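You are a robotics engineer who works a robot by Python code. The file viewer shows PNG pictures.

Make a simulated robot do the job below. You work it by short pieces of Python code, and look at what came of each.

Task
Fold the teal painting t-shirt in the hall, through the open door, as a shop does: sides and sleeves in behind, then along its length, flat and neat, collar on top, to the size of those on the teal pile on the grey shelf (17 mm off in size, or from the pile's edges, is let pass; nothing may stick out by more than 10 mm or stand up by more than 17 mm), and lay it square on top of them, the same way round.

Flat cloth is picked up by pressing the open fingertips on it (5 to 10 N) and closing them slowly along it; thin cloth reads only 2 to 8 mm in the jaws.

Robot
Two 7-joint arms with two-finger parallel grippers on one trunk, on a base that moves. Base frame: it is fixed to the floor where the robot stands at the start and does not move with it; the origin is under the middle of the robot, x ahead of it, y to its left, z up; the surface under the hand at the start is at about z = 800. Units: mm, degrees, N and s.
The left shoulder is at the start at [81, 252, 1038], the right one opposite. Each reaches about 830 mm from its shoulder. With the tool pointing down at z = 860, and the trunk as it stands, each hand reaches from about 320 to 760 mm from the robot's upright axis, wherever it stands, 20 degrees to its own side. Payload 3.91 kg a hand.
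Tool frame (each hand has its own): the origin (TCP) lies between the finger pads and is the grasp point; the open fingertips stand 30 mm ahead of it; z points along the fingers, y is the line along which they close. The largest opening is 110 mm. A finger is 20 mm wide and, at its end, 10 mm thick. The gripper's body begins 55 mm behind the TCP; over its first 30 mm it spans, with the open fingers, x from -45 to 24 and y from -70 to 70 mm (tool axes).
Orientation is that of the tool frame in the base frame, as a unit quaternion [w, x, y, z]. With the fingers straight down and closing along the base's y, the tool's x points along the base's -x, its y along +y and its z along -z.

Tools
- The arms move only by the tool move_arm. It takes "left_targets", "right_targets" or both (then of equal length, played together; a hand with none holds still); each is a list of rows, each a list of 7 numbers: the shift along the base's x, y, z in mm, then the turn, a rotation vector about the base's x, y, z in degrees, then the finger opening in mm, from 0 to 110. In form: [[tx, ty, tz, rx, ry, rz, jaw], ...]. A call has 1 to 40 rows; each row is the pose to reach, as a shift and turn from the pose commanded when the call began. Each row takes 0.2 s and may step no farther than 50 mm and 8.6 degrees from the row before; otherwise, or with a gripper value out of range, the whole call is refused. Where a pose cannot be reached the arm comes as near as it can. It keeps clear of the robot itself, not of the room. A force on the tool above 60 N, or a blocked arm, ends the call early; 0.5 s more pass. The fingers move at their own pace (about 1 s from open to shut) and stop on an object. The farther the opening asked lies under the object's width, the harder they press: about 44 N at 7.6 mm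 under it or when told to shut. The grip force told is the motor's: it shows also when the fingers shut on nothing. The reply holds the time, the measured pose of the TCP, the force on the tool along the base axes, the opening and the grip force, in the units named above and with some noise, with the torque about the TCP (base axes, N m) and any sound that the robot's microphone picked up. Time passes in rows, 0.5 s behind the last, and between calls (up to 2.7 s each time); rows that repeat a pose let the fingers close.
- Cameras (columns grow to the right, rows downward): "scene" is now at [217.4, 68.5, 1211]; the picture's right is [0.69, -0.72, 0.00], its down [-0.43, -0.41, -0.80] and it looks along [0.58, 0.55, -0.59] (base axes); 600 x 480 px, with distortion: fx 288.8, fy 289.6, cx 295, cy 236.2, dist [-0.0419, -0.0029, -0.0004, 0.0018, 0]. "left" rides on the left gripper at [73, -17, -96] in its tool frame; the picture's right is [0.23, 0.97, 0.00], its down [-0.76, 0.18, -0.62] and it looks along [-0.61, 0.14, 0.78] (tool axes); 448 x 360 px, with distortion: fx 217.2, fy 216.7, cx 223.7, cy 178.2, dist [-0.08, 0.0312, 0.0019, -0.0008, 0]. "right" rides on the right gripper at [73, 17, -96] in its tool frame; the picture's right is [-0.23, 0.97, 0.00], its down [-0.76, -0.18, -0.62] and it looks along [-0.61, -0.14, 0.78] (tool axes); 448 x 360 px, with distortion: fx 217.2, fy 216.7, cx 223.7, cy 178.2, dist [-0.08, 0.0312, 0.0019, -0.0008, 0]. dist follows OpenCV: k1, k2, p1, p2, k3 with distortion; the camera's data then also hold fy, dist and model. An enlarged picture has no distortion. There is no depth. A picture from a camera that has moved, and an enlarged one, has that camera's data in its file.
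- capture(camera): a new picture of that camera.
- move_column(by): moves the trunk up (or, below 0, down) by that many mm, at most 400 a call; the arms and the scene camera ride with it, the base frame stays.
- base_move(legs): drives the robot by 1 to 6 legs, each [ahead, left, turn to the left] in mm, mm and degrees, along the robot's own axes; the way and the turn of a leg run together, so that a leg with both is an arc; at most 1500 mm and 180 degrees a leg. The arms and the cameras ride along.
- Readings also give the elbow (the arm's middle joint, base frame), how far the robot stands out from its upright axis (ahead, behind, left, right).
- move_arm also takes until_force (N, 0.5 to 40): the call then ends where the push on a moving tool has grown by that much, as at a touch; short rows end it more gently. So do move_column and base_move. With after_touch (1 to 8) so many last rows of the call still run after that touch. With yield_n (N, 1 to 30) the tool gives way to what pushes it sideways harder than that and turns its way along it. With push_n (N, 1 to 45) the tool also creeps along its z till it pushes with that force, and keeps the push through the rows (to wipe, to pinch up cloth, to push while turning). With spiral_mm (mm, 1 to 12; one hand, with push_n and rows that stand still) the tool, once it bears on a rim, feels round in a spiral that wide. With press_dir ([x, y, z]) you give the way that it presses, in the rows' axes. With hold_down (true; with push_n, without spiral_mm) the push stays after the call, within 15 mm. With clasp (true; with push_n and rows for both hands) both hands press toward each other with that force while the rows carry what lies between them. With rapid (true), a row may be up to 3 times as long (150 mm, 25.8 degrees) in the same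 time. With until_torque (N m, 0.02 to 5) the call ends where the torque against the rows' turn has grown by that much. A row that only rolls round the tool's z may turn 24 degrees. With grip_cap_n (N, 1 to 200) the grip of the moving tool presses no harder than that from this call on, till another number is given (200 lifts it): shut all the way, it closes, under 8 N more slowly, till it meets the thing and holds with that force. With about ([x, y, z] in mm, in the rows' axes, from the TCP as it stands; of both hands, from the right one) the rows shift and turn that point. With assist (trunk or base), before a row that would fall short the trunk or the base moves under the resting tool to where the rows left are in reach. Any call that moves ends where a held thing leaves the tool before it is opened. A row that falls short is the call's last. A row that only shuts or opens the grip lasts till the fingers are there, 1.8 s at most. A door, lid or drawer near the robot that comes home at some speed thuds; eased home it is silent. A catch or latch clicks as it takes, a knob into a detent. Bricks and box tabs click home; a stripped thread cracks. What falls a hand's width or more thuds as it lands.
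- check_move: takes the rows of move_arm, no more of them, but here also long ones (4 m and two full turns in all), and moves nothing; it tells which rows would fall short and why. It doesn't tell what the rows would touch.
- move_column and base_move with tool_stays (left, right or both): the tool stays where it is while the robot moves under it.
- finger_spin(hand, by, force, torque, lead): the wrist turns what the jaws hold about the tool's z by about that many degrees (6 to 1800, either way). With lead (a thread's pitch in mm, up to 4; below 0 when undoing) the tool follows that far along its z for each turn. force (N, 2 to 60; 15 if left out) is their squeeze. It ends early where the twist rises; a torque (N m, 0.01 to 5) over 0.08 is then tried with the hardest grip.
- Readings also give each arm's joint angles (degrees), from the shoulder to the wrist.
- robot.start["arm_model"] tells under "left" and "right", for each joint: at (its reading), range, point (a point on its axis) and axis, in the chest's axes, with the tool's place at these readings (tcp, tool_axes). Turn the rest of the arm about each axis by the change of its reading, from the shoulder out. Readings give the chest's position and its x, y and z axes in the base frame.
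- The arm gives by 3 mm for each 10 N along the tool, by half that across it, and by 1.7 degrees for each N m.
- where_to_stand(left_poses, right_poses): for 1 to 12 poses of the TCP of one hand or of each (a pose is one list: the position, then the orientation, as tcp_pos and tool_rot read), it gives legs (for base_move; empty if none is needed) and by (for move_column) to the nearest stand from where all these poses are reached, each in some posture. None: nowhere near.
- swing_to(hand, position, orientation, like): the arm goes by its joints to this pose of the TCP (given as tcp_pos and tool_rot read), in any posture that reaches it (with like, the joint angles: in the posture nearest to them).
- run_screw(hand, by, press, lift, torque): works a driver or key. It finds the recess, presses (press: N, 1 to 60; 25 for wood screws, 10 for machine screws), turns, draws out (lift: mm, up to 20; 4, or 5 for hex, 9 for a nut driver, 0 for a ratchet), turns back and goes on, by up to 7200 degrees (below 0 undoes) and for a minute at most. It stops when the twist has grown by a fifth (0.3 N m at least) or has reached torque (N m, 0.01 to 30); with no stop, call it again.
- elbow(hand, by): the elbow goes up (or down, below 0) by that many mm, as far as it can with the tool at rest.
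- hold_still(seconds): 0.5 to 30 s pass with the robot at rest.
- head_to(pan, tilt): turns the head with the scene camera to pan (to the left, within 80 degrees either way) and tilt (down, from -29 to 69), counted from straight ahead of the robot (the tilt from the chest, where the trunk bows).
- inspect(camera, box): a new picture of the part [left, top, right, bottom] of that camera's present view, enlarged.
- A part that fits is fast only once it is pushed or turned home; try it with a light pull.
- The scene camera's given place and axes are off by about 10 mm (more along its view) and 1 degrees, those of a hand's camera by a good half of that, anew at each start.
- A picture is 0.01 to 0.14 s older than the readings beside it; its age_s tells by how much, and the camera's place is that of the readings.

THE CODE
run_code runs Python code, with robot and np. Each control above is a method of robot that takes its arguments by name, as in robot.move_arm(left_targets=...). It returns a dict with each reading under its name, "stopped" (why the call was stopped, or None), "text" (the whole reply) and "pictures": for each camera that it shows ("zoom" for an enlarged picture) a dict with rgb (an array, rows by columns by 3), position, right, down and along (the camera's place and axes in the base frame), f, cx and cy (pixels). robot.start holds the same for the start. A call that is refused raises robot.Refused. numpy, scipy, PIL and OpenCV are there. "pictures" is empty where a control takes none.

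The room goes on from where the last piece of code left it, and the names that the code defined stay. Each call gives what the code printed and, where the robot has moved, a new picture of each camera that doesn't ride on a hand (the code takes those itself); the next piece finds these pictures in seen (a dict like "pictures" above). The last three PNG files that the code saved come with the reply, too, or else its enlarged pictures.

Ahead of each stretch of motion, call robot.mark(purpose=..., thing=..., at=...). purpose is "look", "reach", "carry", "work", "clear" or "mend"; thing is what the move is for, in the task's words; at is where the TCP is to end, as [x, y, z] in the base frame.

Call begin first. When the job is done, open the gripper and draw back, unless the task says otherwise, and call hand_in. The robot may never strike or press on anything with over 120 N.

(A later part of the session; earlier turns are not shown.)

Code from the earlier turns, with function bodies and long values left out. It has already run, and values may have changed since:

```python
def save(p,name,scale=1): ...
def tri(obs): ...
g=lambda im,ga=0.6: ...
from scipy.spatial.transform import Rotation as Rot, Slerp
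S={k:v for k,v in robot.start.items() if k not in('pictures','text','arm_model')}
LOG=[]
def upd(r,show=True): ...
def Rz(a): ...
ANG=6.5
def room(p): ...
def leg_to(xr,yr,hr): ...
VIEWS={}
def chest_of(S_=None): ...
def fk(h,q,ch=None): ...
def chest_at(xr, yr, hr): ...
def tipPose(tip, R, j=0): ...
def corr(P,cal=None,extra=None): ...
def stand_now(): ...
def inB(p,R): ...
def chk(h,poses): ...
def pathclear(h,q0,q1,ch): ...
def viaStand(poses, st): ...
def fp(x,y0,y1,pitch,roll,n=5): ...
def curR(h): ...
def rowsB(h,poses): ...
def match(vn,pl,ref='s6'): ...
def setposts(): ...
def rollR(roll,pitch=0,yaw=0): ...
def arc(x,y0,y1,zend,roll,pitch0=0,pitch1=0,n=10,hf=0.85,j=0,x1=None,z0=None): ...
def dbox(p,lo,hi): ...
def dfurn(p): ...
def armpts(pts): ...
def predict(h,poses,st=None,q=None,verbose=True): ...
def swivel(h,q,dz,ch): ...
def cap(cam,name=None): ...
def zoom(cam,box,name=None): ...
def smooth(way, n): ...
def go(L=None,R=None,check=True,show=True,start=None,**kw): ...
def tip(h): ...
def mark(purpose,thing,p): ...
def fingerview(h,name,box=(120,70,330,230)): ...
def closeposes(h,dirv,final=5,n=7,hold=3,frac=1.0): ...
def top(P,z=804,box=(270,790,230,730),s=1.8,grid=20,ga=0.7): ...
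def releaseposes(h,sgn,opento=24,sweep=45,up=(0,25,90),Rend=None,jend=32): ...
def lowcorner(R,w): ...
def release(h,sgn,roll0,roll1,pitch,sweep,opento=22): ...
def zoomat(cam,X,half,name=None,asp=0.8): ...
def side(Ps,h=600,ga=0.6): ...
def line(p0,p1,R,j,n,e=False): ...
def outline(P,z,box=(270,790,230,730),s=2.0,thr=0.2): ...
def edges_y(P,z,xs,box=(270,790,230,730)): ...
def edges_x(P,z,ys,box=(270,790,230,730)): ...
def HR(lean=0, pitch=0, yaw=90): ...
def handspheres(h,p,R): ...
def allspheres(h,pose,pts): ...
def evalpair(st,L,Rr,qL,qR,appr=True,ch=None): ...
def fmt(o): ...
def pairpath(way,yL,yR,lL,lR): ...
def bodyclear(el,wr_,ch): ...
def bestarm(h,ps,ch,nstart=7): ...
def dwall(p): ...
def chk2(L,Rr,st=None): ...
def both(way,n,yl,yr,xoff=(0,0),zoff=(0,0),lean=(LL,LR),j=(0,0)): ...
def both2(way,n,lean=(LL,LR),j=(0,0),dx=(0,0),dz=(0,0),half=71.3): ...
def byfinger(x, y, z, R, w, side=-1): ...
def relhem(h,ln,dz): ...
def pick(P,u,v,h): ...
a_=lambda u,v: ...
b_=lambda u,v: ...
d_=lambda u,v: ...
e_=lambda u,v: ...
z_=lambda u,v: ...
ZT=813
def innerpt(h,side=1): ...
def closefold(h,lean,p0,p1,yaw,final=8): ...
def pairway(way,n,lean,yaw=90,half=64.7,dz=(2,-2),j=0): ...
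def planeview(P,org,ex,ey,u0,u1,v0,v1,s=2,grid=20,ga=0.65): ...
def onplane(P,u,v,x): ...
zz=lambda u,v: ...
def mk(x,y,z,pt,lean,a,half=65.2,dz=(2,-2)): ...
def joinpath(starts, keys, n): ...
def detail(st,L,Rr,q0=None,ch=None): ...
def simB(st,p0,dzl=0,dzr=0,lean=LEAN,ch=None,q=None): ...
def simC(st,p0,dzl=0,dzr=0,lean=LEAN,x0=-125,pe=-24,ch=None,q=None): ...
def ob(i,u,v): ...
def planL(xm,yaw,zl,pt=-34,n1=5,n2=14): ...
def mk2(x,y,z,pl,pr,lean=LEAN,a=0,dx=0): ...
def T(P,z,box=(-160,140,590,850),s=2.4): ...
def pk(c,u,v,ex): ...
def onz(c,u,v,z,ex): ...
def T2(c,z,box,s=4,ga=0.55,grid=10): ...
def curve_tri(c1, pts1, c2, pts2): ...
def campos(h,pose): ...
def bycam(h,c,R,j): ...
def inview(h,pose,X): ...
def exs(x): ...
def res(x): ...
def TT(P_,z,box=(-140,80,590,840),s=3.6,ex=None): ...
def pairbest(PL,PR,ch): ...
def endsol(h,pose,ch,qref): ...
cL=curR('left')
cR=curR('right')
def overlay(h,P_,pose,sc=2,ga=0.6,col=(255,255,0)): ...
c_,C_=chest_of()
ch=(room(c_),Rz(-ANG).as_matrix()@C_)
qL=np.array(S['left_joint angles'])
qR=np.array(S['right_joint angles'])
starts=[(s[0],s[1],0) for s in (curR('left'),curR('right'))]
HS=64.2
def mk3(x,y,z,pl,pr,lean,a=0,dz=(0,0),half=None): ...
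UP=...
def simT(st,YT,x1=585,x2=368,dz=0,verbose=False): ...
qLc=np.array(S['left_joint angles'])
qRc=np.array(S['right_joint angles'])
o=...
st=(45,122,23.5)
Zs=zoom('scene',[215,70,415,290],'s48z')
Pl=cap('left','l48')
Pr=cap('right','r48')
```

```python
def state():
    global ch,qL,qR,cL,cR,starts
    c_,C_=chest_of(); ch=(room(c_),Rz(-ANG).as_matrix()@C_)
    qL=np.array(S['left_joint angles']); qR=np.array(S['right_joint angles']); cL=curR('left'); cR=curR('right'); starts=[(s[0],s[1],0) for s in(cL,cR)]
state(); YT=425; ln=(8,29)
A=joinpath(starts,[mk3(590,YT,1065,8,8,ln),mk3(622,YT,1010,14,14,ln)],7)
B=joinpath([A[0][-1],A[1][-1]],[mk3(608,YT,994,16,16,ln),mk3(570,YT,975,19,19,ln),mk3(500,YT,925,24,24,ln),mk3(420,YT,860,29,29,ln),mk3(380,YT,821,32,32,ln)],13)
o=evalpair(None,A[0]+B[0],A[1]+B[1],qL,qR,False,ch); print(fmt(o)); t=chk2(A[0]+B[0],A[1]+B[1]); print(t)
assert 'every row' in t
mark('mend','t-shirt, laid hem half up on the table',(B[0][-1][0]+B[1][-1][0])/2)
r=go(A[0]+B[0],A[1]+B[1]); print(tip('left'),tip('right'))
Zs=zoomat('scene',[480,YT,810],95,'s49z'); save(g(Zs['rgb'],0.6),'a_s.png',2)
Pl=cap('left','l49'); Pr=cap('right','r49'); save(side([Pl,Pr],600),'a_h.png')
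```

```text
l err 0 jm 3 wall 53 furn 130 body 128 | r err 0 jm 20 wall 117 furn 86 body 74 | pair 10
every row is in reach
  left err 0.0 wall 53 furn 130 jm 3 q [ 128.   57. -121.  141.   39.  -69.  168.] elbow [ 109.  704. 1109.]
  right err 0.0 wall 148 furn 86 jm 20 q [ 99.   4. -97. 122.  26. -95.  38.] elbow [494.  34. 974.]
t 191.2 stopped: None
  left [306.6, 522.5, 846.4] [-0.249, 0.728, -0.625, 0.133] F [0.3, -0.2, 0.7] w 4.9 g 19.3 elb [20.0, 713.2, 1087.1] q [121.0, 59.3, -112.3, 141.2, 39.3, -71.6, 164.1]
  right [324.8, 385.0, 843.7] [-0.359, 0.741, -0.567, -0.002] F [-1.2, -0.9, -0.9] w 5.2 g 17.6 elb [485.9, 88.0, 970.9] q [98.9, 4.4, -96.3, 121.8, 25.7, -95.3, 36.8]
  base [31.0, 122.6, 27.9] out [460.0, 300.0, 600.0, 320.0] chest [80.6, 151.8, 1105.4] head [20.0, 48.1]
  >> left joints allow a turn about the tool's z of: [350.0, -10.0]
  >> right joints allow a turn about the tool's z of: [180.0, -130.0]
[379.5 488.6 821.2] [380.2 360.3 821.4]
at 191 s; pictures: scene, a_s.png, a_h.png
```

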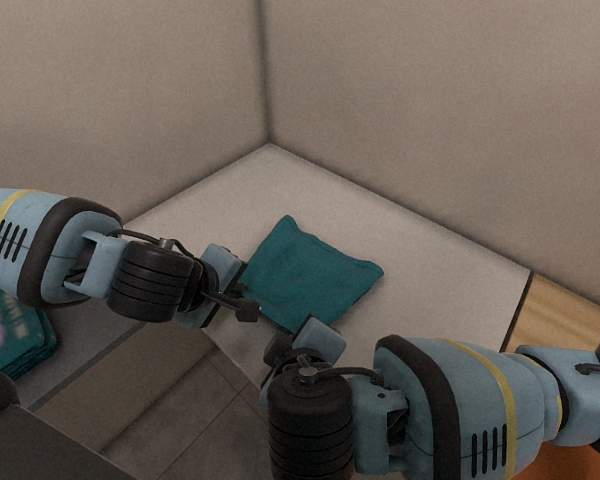

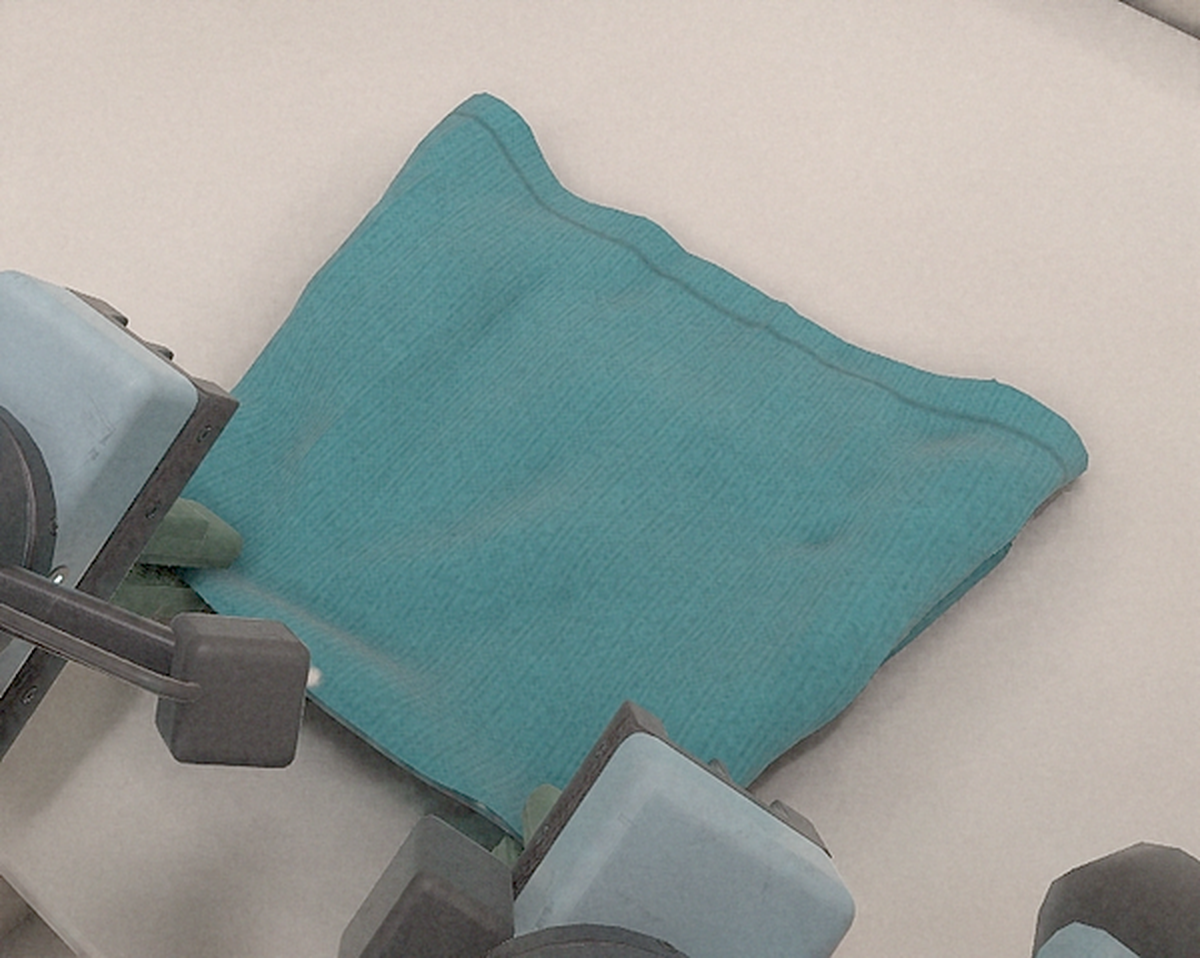

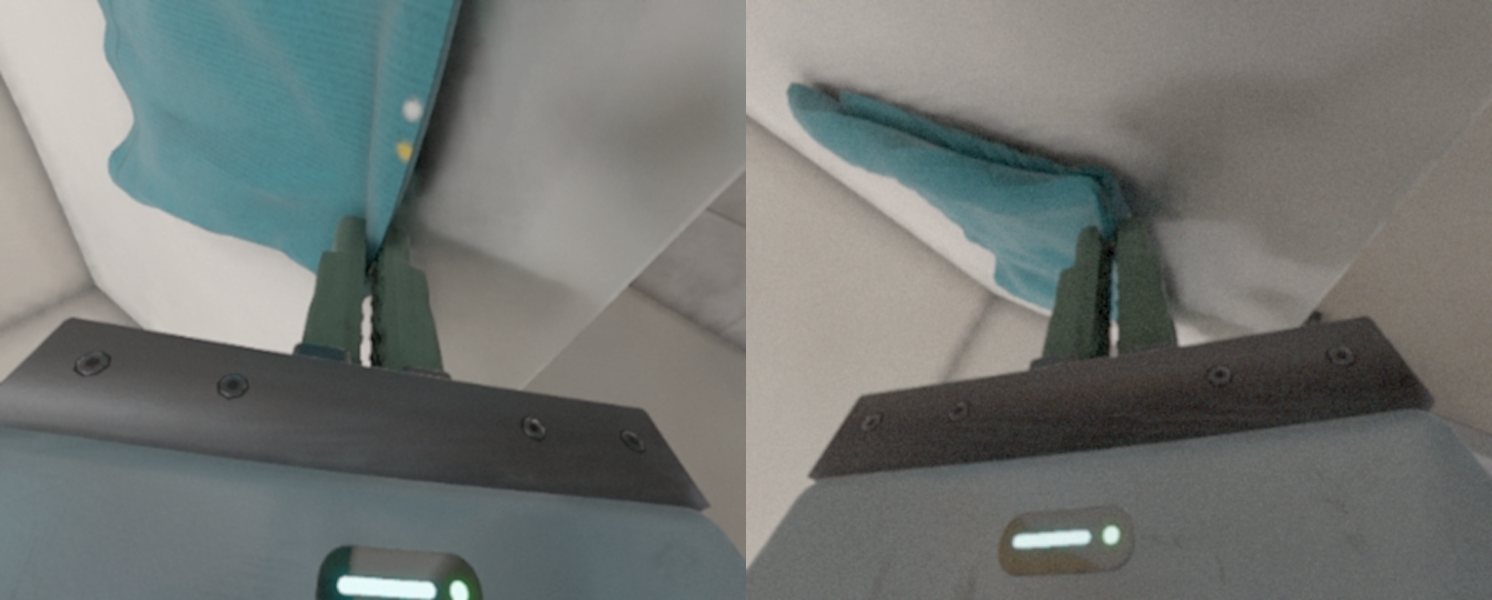

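```python
def TB(P_,z,box=(340,630,290,570),s=3,ga=0.6,grid=20): return np.array(top(P_,z,box=box,s=s,grid=grid,ga=ga))
Zr=zoom('right',[10,30,290,230],'r49z'); 
save(np.hstack([TB(Zs,805),TB(Zs,822)]),'a_t.png'); save(g(Zr['rgb'],0.6),'a_r.png',3)
```

```text
at 191 s; pictures: a_t.png, a_r.png
```

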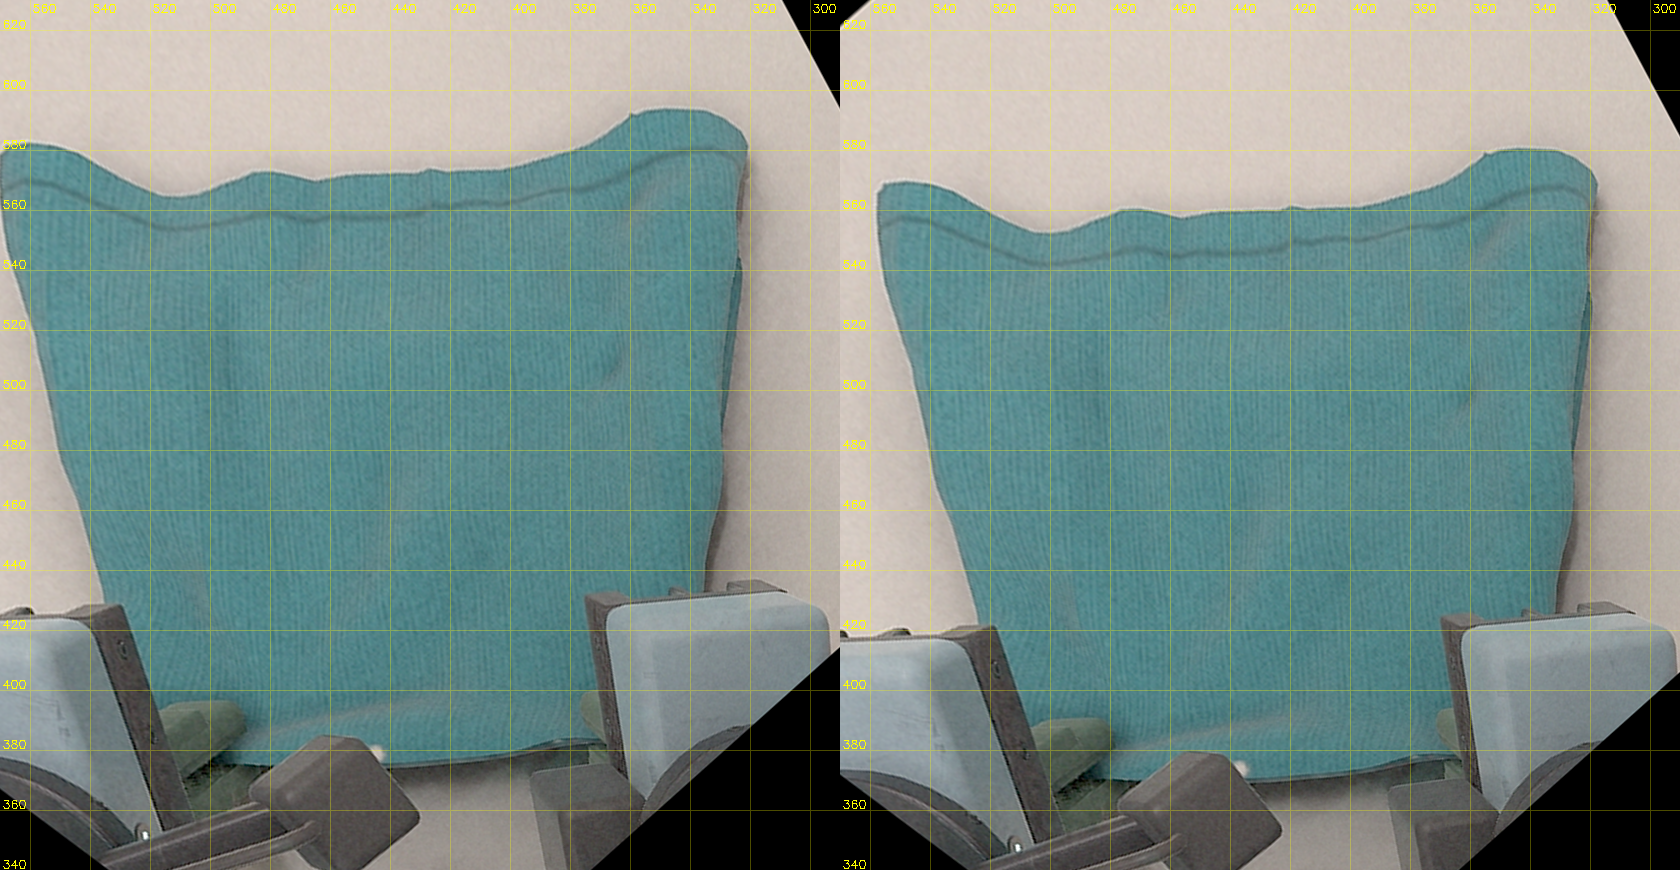

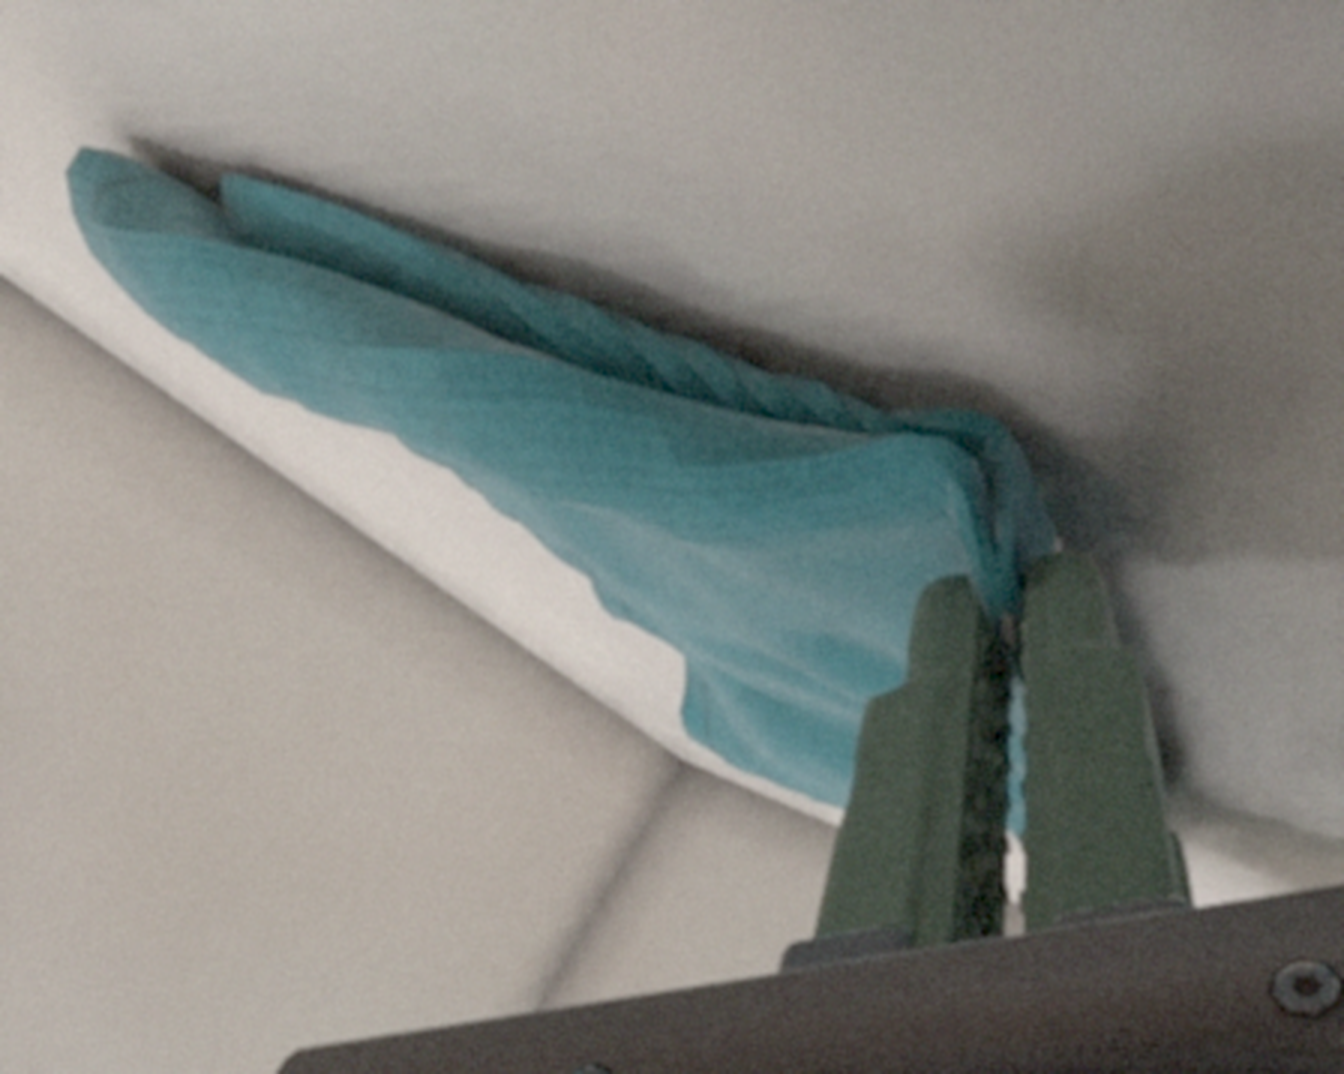

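```python
state()
RL,RR=HR(8,32),HR(29,32); tl=np.array([380,489.2,821.]); tr=np.array([380,360.8,821.])
L=[tipPose(tl,RL,18),tipPose(tl+[-2,0,2],RL,32),tipPose(tl+[-6,0,6],RL,32),tipPose(tl+[-12,0,15],RL,32)]
R_=[tipPose(tr,RR,18),tipPose(tr+[-2,0,2],RR,32),tipPose(tr+[-6,-1,6],RR,32),tipPose(tr+[-12,-4,15],RR,32)]
L+=smooth([L[-1],tipPose(tl+[-8,3,52],HR(6,28),34),tipPose([450,490,900],HR(3,15),36),tipPose([550,470,890],HR(0,0),38)],12)
R_+=smooth([R_[-1],tipPose(tr+[-6,-25,48],HR(30,28),34),tipPose([460,280,880],HR(36,15),40),tipPose([575,255,850],HR(42,5),50)],12)
o=evalpair(None,L,R_,qL,qR,False,ch); print(fmt(o)); t=chk2(L,R_); print(t)
assert 'every row' in t
mark('mend',"hem of the t-shirt, to open the lengthwise fold",L[-1][0])
r=go(L,R_); print(tip('left'),tip('right'))
Zs=zoomat('scene',[480,YT,810],100,'s50z'); save(np.hstack([TB(Zs,805,box=(340,630,290,590)),TB(Zs,822,box=(340,630,290,590))]),'a_t.png')
Pl=cap('left','l50'); Pr=cap('right','r50'); save(side([Pl,Pr],720),'a_h.png')
```

```text
l err 5 jm 1 wall 46 furn 126 body 111 | r err 0 jm 10 wall 145 furn 84 body 44 | pair 11
every row is in reach
  left err 4.9 wall 46 furn 126 jm 1 q [ 128.   24. -101.   78.   99.  -85.  121.] elbow [ 271.  600. 1134.]
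  right err 0.2 wall 163 furn 84 jm 10 q [ 95.  44. -73. 111.  73. -53.  -7.] elbow [ 505. -195.  994.]
t 195.4 stopped: None
  left [493.9, 530.2, 919.8] [-0.002, 0.745, -0.667, 0.002] F [-0.3, -0.4, 0.5] w 37.8 g 0.0 elb [201.1, 627.0, 1133.0] q [127.8, 24.4, -100.0, 77.5, 98.2, -84.7, 120.3]
  right [542.7, 298.3, 872.2] [-0.269, 0.706, -0.61, -0.241] F [-1.2, -2.3, -1.2] w 49.3 g 0.1 elb [522.8, -137.1, 990.9] q [94.3, 44.1, -72.3, 111.0, 72.5, -53.4, -7.1]
  base [31.1, 122.6, 27.9] out [660.0, 300.0, 440.0, 540.0] chest [80.7, 151.7, 1105.7] head [20.0, 48.1]
  >> left joints allow a turn about the tool's z of: [290.0, -50.0]
  >> right joints allow a turn about the tool's z of: [220.0, -170.0]
[550.9 470.9 889.8] [574.9 255.1 850. ]
at 195 s; pictures: scene, a_t.png, a_h.png
```

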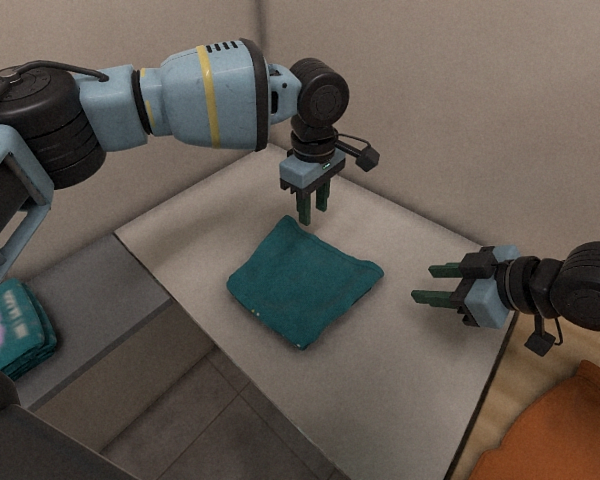

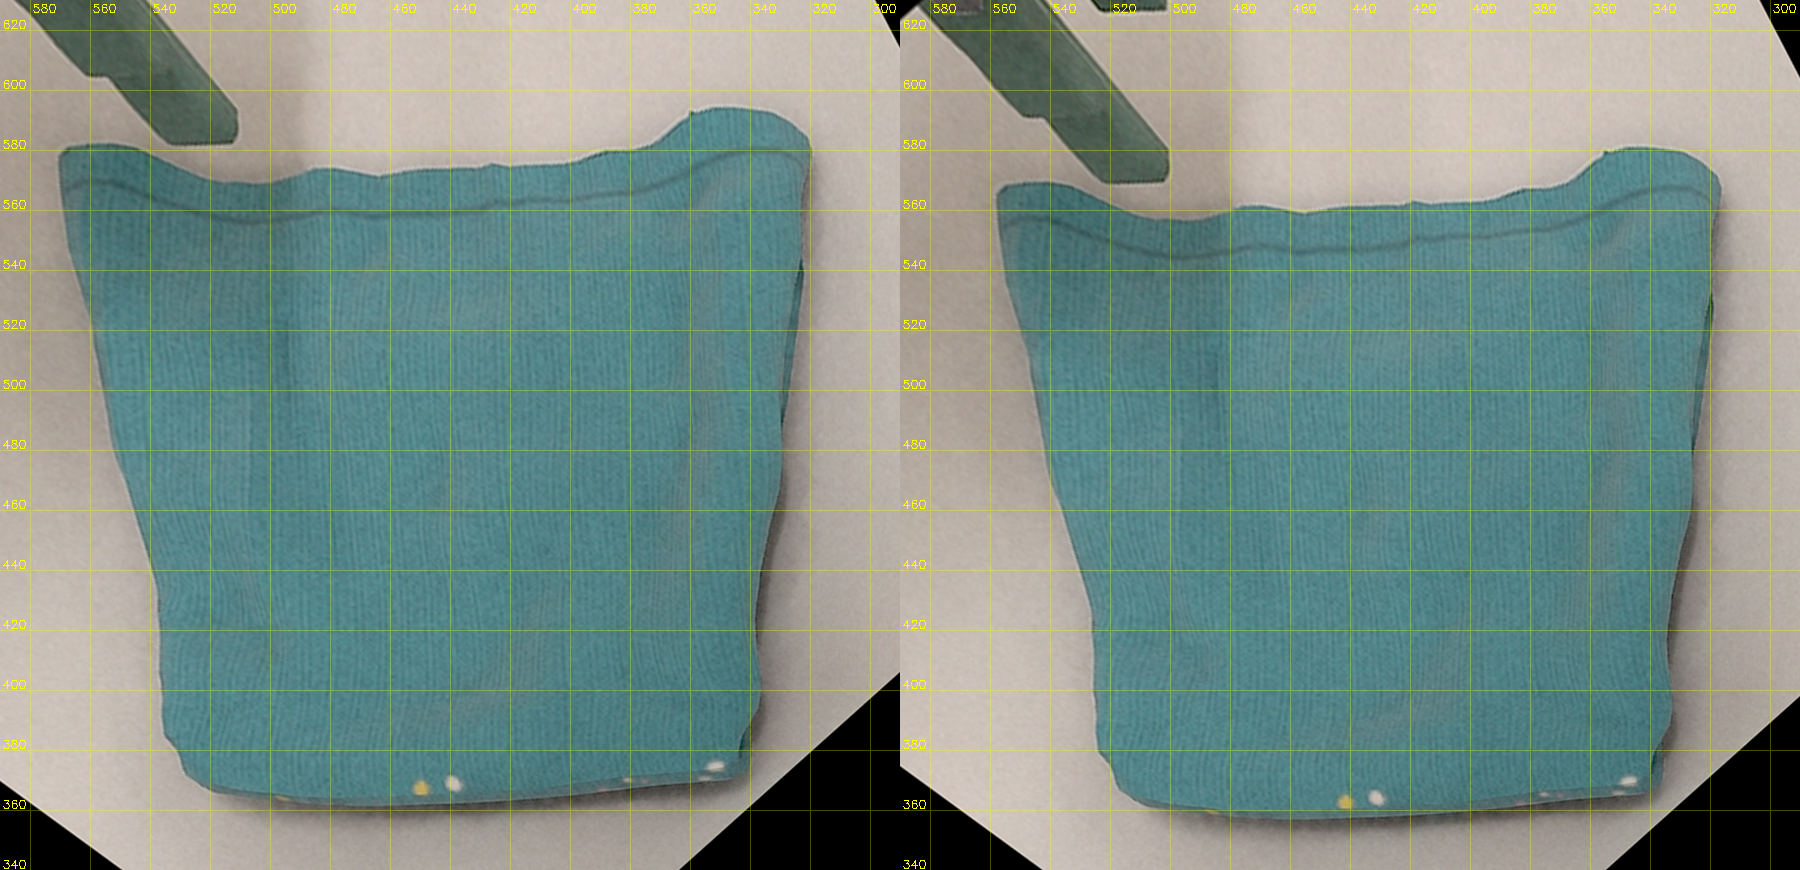

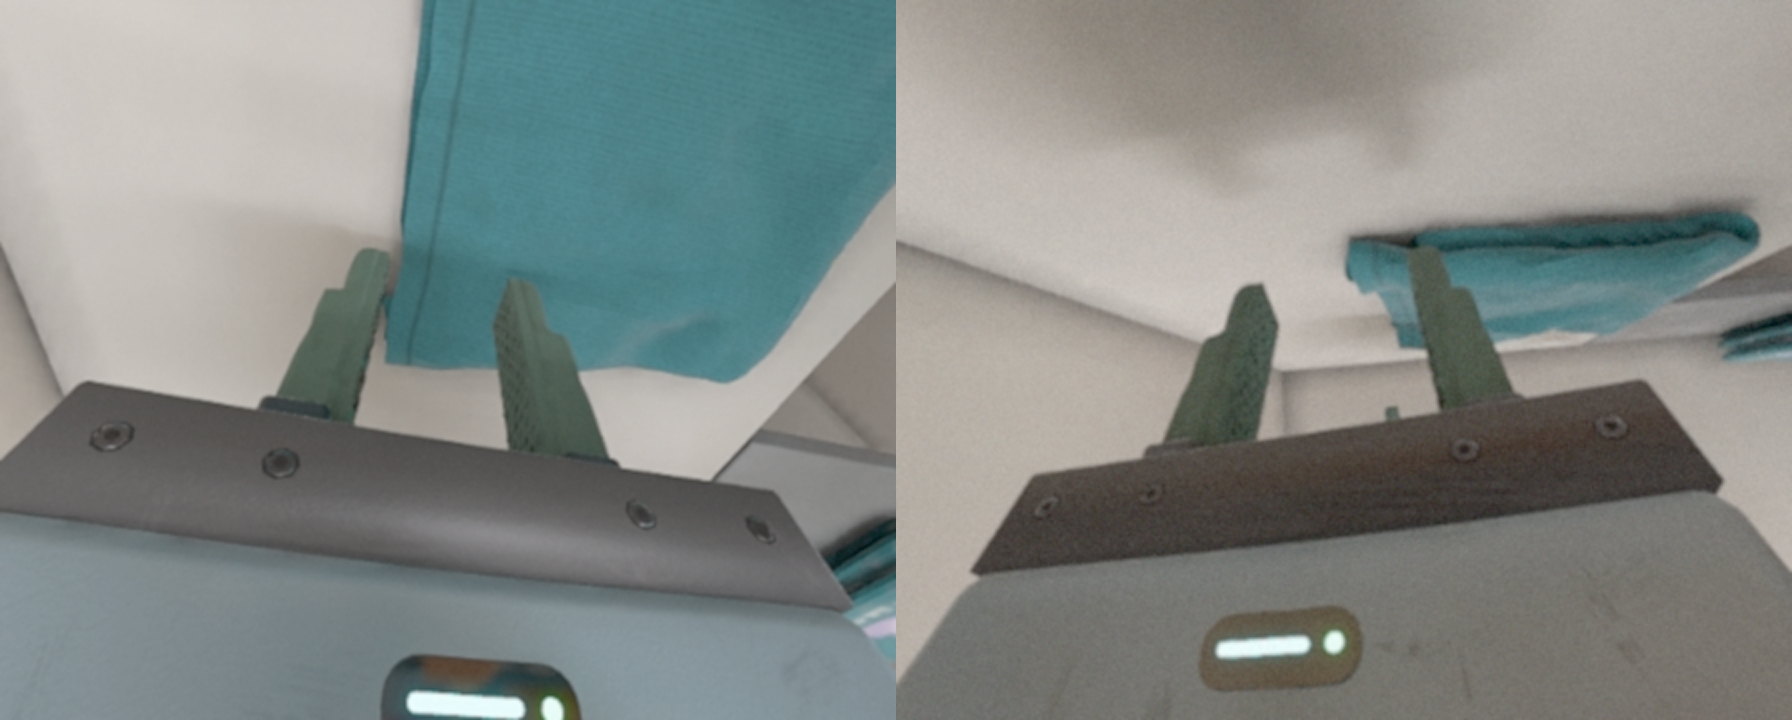

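```python
Zr=zoom('right',[205,95,325,191],'r50z'); Zl=zoom('left',[120,0,370,200],'l50z'); Zs2=zoomat('scene',[555,440,815],62,'s50zz')
save(g(Zr['rgb'],0.6),'a_r.png',2.5); save(g(Zl['rgb'],0.6),'a_l.png',2.5); save(g(Zs2['rgb'],0.6),'a_s.png',2)
for P_ in(Zs2,Zl,Zr): print(P_['rgb'].shape,np.round(room(corr(P_)['position'])))
```

```text
(479, 600, 3) [ 242.  235. 1257.]
(358, 448, 3) [ 563.  402. 1017.]
(358, 448, 3) [553. 112. 896.]
at 195 s; pictures: a_r.png, a_l.png, a_s.png
```

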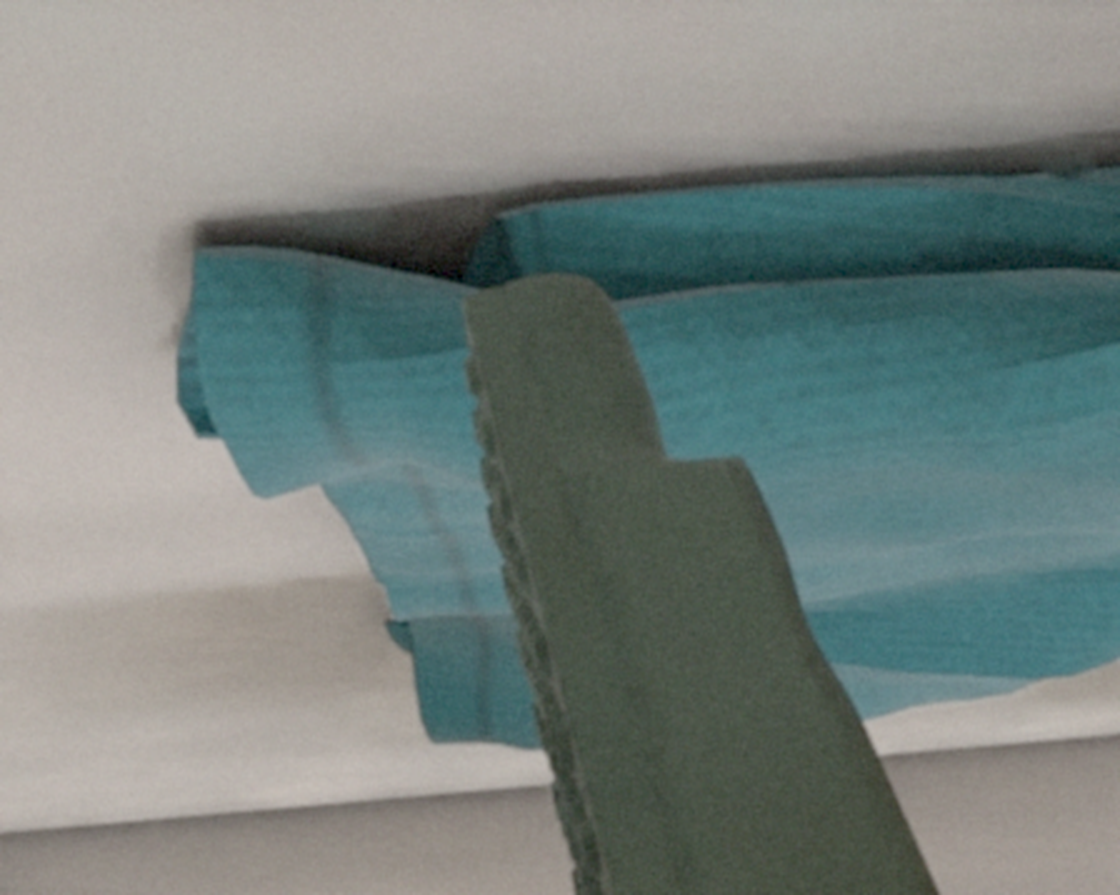

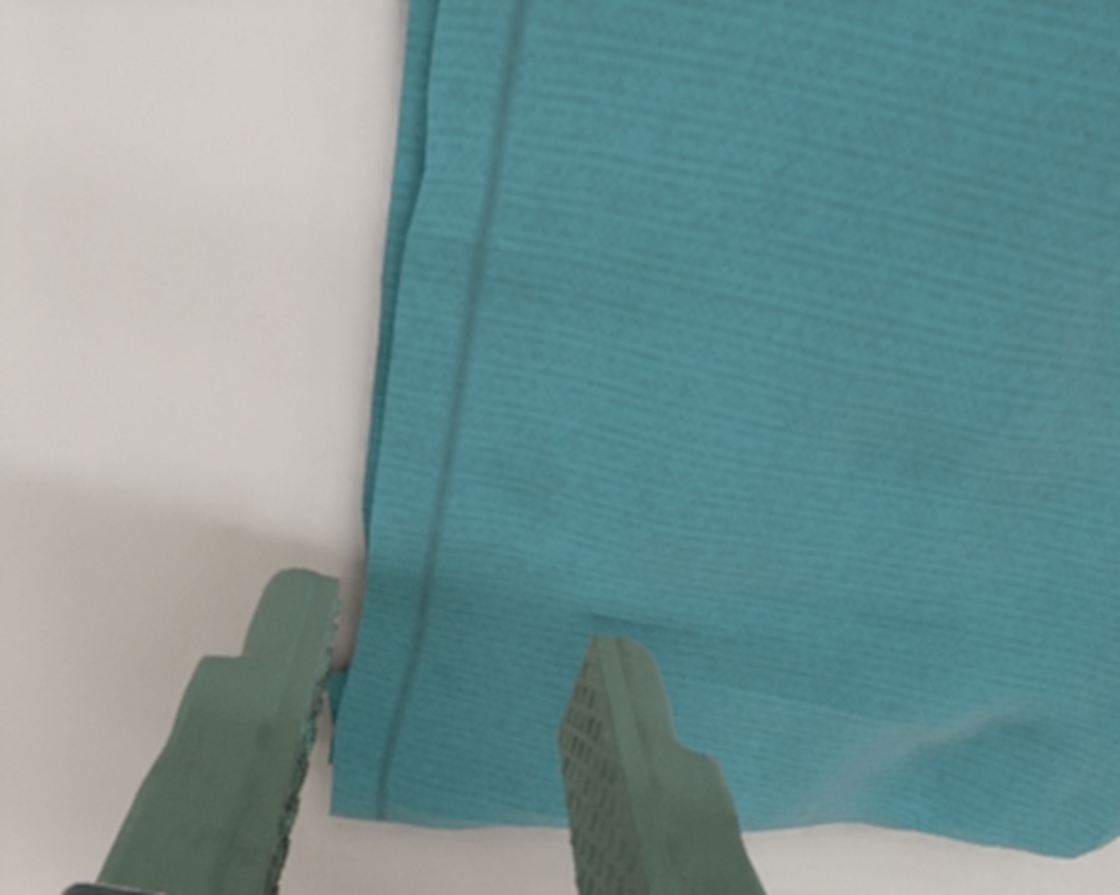

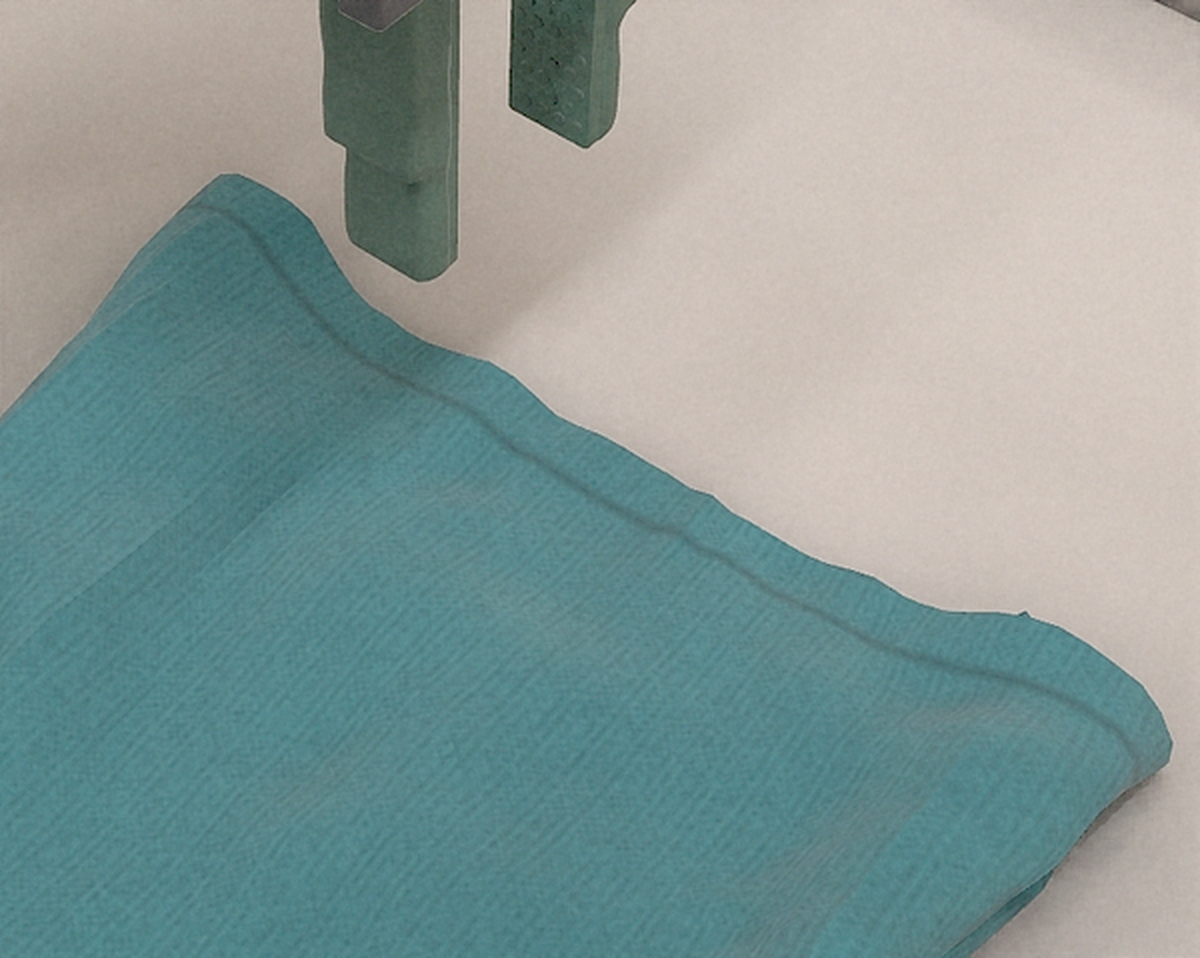

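```python
PZ={'s':(Zs2,958),'l':(Zl,895),'r':(Zr,895)}; EX={}
print('hem top ply',curve_tri('l',[(438,10),(428,150),(405,260),(385,400),(372,520),(360,620),(345,700),(333,812)],'s',[(225,174),(300,205),(350,285),(420,340),(490,362),(555,415),(620,442),(710,495),(800,550),(870,575),(950,610),(1040,620),(1130,680),(1172,750)]))
print('hem stitch',curve_tri('l',[(518,10),(495,170),(475,300),(455,420),(435,550),(415,660),(395,740),(383,815)],'s',[(195,207),(245,228),(300,300),(350,355),(430,395),(475,415),(520,455),(640,525),(690,540),(800,605),(900,655),(1020,683),(1100,722),(1138,770)]))
print('under ply',[np.round(onz('l',u,v,812,EX)) for u,v in[(408,10),(388,230),(365,500),(326,675)]])
print('far corner',np.round(room(tri([pk('l',333,814,EX),pk('r',428,742,EX),pk('s',222,175,EX)])[0]),1))
print('flap corner far',np.round(room(tri([pk('l',326,675,EX),pk('r',387,621,EX)])[0]),1))
print('near shoulder',[np.round(onz('r',497,215,z,EX)) for z in(800,805,810)],'near hem',[np.round(onz('r',197,250,z,EX)) for z in(800,805,810)])
```

```text
hem top ply [([573.3, 394.4, 810.7], 0.3), ([571.0, 413.8, 811.0], 0.2), ([571.8, 432.3, 809.2], 0.1), ([571.2, 459.7, 806.2], 0.1), ([569.3, 485.6, 809.6], 0.4), ([568.0, 512.3, 807.7], 0.2), ([568.0, 529.5, 818.1], 0.4), ([565.5, 558.0, 824.7], 4.9)]
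hem stitch [([559.9, 391.5, 810.8], 0.1), ([558.3, 413.8, 811.3], 0.5), ([556.8, 435.9, 807.6], 0.6), ([555.5, 459.8, 807.7], 0.1), ([553.7, 488.8, 810.1], 0.1), ([552.7, 517.0, 813.0], 0.1), ([553.7, 535.3, 823.1], 0.1), ([552.4, 554.9, 825.9], 4.9)]
under ply [array([578., 396., 812.]), array([576., 428., 812.]), array([572., 480., 812.]), array([574., 527., 812.])]
far corner [564.5 558.6 824.3]
flap corner far [571.7 534.6 800.2]
near shoulder [array([545., 331., 800.]), array([545., 319., 805.]), array([545., 308., 810.])] near hem [array([579., 329., 800.]), array([578., 317., 805.]), array([577., 306., 810.])]
at 195 s; pictures: none, as the robot has not moved
```

```python
def dec(l,h):
    q=l[h+'_tool_rot']; R=Rz(-ANG)*Rot.from_quat([q[1],q[2],q[3],q[0]]); p=room(l[h+'_tcp_pos']); d=R.apply([0,0,1]); c=R.apply([0,1,0])
    return f"tip {np.round(p+30*d,1)} d {np.round(d,2)} c {np.round(c,2)} w {l[h+'_width']} F {l[h+'_wrist_force']} mean {l.get(h+'_mean force')}"
for i in(13,14,15,16,17,20,21,22,23,24,29,30,31,33,34,36,37,39,40,41):
    print(i,LOG[i]['time_s'],LOG[i]['robot x, y, heading'],LOG[i]['chest position'][2],LOG[i]['stopped']); print('   L',dec(LOG[i],'left'),LOG[i]['left_joint angles']); print('   R',dec(LOG[i],'right'),LOG[i]['right_joint angles'])
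print(ZT)
```

```text
13 35.3 [17.7, 177.3, 46.0] 1050.7 None
   L tip [315.4 280.1 813.1] d [ 0.  0. -1.] c [0. 1. 0.] w 33.2 F [0.0, -0.3, 0.4] mean None [136.5, -7.2, -99.3, 113.4, 97.8, -75.1, 78.7]
   R tip [620.1 202.9 812.9] d [-0.  0. -1.] c [0. 1. 0.] w 32.9 F [0.1, 0.0, -0.2] mean None [128.1, 67.7, -96.7, 113.7, -89.3, 86.9, -94.4]
14 36.9 [17.7, 177.3, 46.0] 1050.9 None
   L tip [316.1 288.5 801. ] d [ 0.  0. -1.] c [0. 1. 0.] w 30.1 F [0.2, 0.3, 8.2] mean [0.17, 0.17, 1.84] [135.3, -6.3, -100.9, 113.7, 96.0, -74.4, 78.3]
   R tip [619.6 206.5 800.8] d [ 0.  0. -1.] c [-0.  1.  0.] w 31.8 F [0.3, 0.1, 6.9] mean [0.09, -0.02, 2.51] [126.5, 66.9, -97.0, 113.3, -90.6, 85.6, -94.0]
15 43.9 [17.7, 177.2, 46.0] 1050.9 None
   L tip [316.5 299.8 800.9] d [ 0. -0. -1.] c [ 0.  1. -0.] w 3.5 F [1.1, -1.3, 7.1] mean [1.23, -1.14, 7.1] [135.2, -4.1, -101.2, 114.8, 95.3, -74.1, 77.3]
   R tip [620.  218.9 800.8] d [ 0.  0. -1.] c [0. 1. 0.] w 4.9 F [-0.5, -1.0, 8.2] mean [-0.28, -0.9, 7.15] [126.0, 64.9, -96.4, 112.0, -90.7, 85.5, -93.1]
16 48.1 [17.7, 177.3, 46.0] 1051.0 None
   L tip [316.2 374.4 811.9] d [-0.  -0.6 -0.8] c [-0.   0.8 -0.6] w 3.1 F [-0.6, -0.2, 0.9] mean None [117.5, 27.5, -92.0, 115.7, 108.6, -63.0, 42.1]
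   R tip [619.7 445.2 813.8] d [ 0.3 -0.6 -0.8] c [ 0.   0.8 -0.6] w 4.2 F [0.1, 2.7, 0.6] mean None [129.5, -3.3, -120.6, 44.8, -86.0, 105.2, -103.3]
17 51.2 [17.6, 177.2, 46.0] 1050.5 None
   L tip [321.6 459.8 899.8] d [ 0.  -0.1 -1. ] c [-0.   1.  -0.1] w 32.2 F [0.0, -0.2, 0.1] mean None [139.5, 24.0, -92.5, 115.0, 107.2, -84.1, 50.7]
   R tip [595.  509.9 915. ] d [ 0.3 -0.  -1. ] c [ 0.  1. -0.] w 31.5 F [0.3, 0.4, -0.7] mean None [142.1, 10.1, -106.3, 66.5, -83.2, 88.8, -87.0]
20 58.7 [23.5, 198.7, 60.6] 1049.9 None
   L tip [322.8 584.9 813.9] d [ 0.  0. -1.] c [0. 1. 0.] w 26.2 F [-0.3, -0.2, -0.2] mean None [132.4, 14.0, -101.2, 98.0, 97.3, -80.0, 28.5]
   R tip [612.5 651.  814.4] d [ 0.1 -0.  -1. ] c [-0.  1. -0.] w 28.3 F [0.2, 0.3, -0.2] mean None [129.1, 13.2, -106.5, 44.9, -80.4, 83.0, -95.6]
21 60.3 [23.5, 198.8, 60.6] 1050.0 None
   L tip [322.9 579.8 803.3] d [ 0.  0. -1.] c [0. 1. 0.] w 26.2 F [-0.1, 0.4, 6.2] mean [-0.4, -0.13, 3.49] [131.4, 13.5, -101.7, 98.4, 96.0, -79.2, 29.5]
   R tip [614.5 648.8 800.9] d [ 0.1  0.  -1. ] c [0. 1. 0.] w 28.3 F [-0.5, 0.2, 6.5] mean [0.07, 0.22, 1.41] [128.0, 14.1, -106.6, 46.1, -81.0, 81.1, -94.7]
22 67.0 [23.5, 198.7, 60.6] 1049.9 None
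   L tip [322.7 568.6 803.4] d [ 0.  0. -1.] c [0. 1. 0.] w 4.9 F [-0.3, 0.6, 5.8] mean [-0.3, 0.81, 7.25] [131.1, 12.8, -101.3, 99.3, 95.8, -79.4, 31.1]
   R tip [614.4 637.1 801. ] d [ 0.1  0.  -1. ] c [0. 1. 0.] w 4.2 F [-0.1, 0.2, 7.9] mean [0.02, 0.55, 7.03] [128.7, 17.3, -106.7, 51.6, -81.5, 80.6, -92.5]
23 71.1 [23.5, 198.8, 60.6] 1051.7 None
   L tip [321.6 510.8 814.8] d [ 0.   0.6 -0.8] c [0.  0.8 0.6] w 4.5 F [0.1, 0.0, 1.0] mean None [138.6, -10.5, -108.3, 106.3, 81.6, -96.5, 61.1]
   R tip [611.2 426.5 821.1] d [ 0.1  0.5 -0.8] c [0.  0.8 0.5] w 3.8 F [-0.7, -1.5, -1.8] mean None [134.5, 76.9, -108.9, 125.6, -110.8, 53.8, -67.9]
24 75.8 [23.5, 198.7, 60.6] 1050.7 None
   L tip [329.6 439.6 900.6] d [-0. -0. -1.] c [-0.  1. -0.] w 30.4 F [-0.1, -0.1, 0.0] mean None [136.3, 0.0, -87.2, 102.8, 103.3, -89.8, 49.5]
   R tip [610.3 310.2 905.1] d [ 0. -0. -1.] c [-0.  1. -0.] w 56.3 F [0.2, 0.1, 0.0] mean None [151.3, 76.5, -105.5, 118.9, -79.1, 97.0, -83.8]
29 90.8 [-30.1, 110.6, 26.7] 1051.3 None
   L tip [328.9 515.  819.3] d [-0.  -0.1 -1. ] c [-1. -0.  0.] w 33.6 F [-0.3, 0.1, 0.3] mean None [132.5, 58.1, -101.5, 115.0, 97.9, -81.5, 125.7]
   R tip [322.8 373.7 819.8] d [ 0.   0.2 -1. ] c [-1. -0. -0.] w 33.6 F [-0.1, -0.6, 0.0] mean None [128.5, -1.8, -95.2, 96.9, 89.5, -75.5, 29.0]
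30 92.7 [-30.1, 110.6, 26.7] 1051.3 None
   L tip [329.3 514.3 807.4] d [ 0.  -0.1 -1. ] c [-1. -0. -0.] w 33.6 F [-0.9, -1.0, 7.0] mean [-0.35, -0.64, 2.97] [131.0, 58.4, -101.8, 115.4, 96.0, -79.7, 125.7]
   R tip [322.3 372.9 804.3] d [-0.   0.2 -1. ] c [-1.  0.  0.] w 33.6 F [0.4, 0.2, 7.5] mean [0.04, -0.15, 2.95] [126.8, -1.4, -96.4, 97.4, 87.4, -74.1, 29.9]
31 95.2 [-30.1, 110.6, 26.7] 1051.3 None
   L tip [341.4 514.7 806.6] d [ 0.  -0.1 -1. ] c [-1. -0. -0.] w 2.4 F [-2.2, -1.2, 9.0] mean [-2.16, -0.98, 8.33] [130.3, 56.5, -101.3, 112.5, 96.5, -79.8, 124.9]
   R tip [333.7 372.2 803.9] d [-0.   0.2 -1. ] c [-1.  0.  0.] w 3.8 F [-2.0, -0.6, 7.4] mean [-1.61, -0.3, 7.75] [126.4, -0.7, -96.2, 95.9, 87.9, -74.4, 27.4]
33 103.3 [-30.1, 110.6, 26.7] 1051.1 None
   L tip [575.4 500.7 829.8] d [ 0.  -0.1 -1. ] c [-1. -0. -0.] w 2.4 F [-0.5, -0.2, 0.6] mean None [126.6, 13.2, -97.0, 40.9, 102.6, -87.0, 96.9]
   R tip [568.5 356.7 825.8] d [-0.   0.2 -1. ] c [-1. -0. -0.] w 3.8 F [-0.1, -0.5, 0.4] mean None [123.4, 2.2, -89.2, 55.4, 92.2, -81.1, -16.9]
34 108.0 [-30.1, 110.6, 26.7] 1050.7 None
   L tip [589.6 509.  899.4] d [ 0.2 -0.1 -1. ] c [-1.   0.  -0.2] w 42.7 F [-0.2, 0.0, 0.0] mean None [133.1, 20.2, -95.3, 54.4, 98.7, -81.4, 103.3]
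   R tip [585.1 335.4 900.7] d [ 0.2  0.2 -0.9] c [-1.   0.  -0.2] w 44.1 F [-0.6, -0.7, -1.0] mean None [131.6, 10.9, -90.3, 71.9, 87.6, -78.0, -9.3]
36 111.5 [31.6, 126.9, 29.6] 1050.7 None
   L tip [597.1 461.6 825.5] d [ 0.  0. -1.] c [-1. -0. -0.] w 0.0 F [-0.4, 0.1, -0.2] mean None [129.1, 13.8, -99.7, 62.2, 98.5, -85.1, 114.7]
   R tip [540.7 284.8 885.2] d [ 0.1  0.4 -0.9] c [-1.  0. -0.] w 46.9 F [-0.5, -1.3, -0.8] mean None [127.3, 34.1, -86.5, 110.4, 87.7, -70.8, 12.1]
37 112.9 [31.6, 126.9, 29.6] 1050.7 None
   L tip [597.  462.2 820.6] d [ 0.  0. -1.] c [-1. -0. -0.] w 0.0 F [-0.4, -0.2, 1.3] mean [-0.25, -0.01, 0.78] [128.7, 13.9, -99.7, 62.3, 98.2, -84.7, 114.7]
   R tip [540.7 285.3 885.2] d [ 0.1  0.4 -0.9] c [-1.  0. -0.] w 46.9 F [-0.3, -1.4, -0.8] mean [-0.45, -1.39, -0.8] [127.3, 34.0, -86.5, 110.2, 87.8, -70.9, 12.0]
39 115.9 [31.6, 126.9, 29.6] 1051.3 None
   L tip [485.4 498.9 841.6] d [ 0.1  0.1 -1. ] c [-1.   0.1 -0.1] w 38.1 F [0.1, -0.2, -0.1] mean None [134.3, 35.8, -100.9, 100.8, 90.3, -84.1, 126.4]
   R tip [477.9 368.6 841.6] d [ 0.   0.4 -0.9] c [-1.   0.1 -0. ] w 40.9 F [-0.7, -1.6, -0.7] mean None [123.5, 19.1, -90.2, 106.9, 77.6, -66.7, 26.5]
40 118.3 [31.6, 126.9, 29.6] 1051.4 None
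   L tip [485.5 498.8 813.2] d [ 0.1  0.1 -1. ] c [-1.   0.1 -0.1] w 38.1 F [-0.6, -0.1, 1.8] mean [-0.31, 0.05, 1.31] [131.4, 35.8, -102.0, 101.2, 87.0, -81.7, 127.4]
   R tip [477.4 368.7 810.4] d [ 0.1  0.4 -0.9] c [-1.   0.1 -0. ] w 40.9 F [-0.8, -1.8, 3.2] mean [-0.82, -1.57, 1.78] [120.3, 19.1, -92.1, 106.8, 73.5, -64.7, 27.0]
41 121.8 [31.6, 126.9, 29.6] 1051.4 None
   L tip [500.4 496.2 816.3] d [-0.   0.1 -1. ] c [-1.   0.1  0.1] w 6.3 F [0.1, 0.0, 4.7] mean [-0.33, -0.54, 4.7] [130.7, 29.4, -101.2, 90.1, 92.9, -87.7, 121.8]
   R tip [493.3 368.4 811.7] d [-0.1  0.4 -0.9] c [-1.   0.1  0.1] w 7.0 F [-1.9, -1.3, 4.0] mean [-1.61, -0.99, 3.93] [118.4, 20.7, -89.3, 101.6, 81.2, -63.6, 19.8]
813
at 195 s; pictures: none, as the robot has not moved
```

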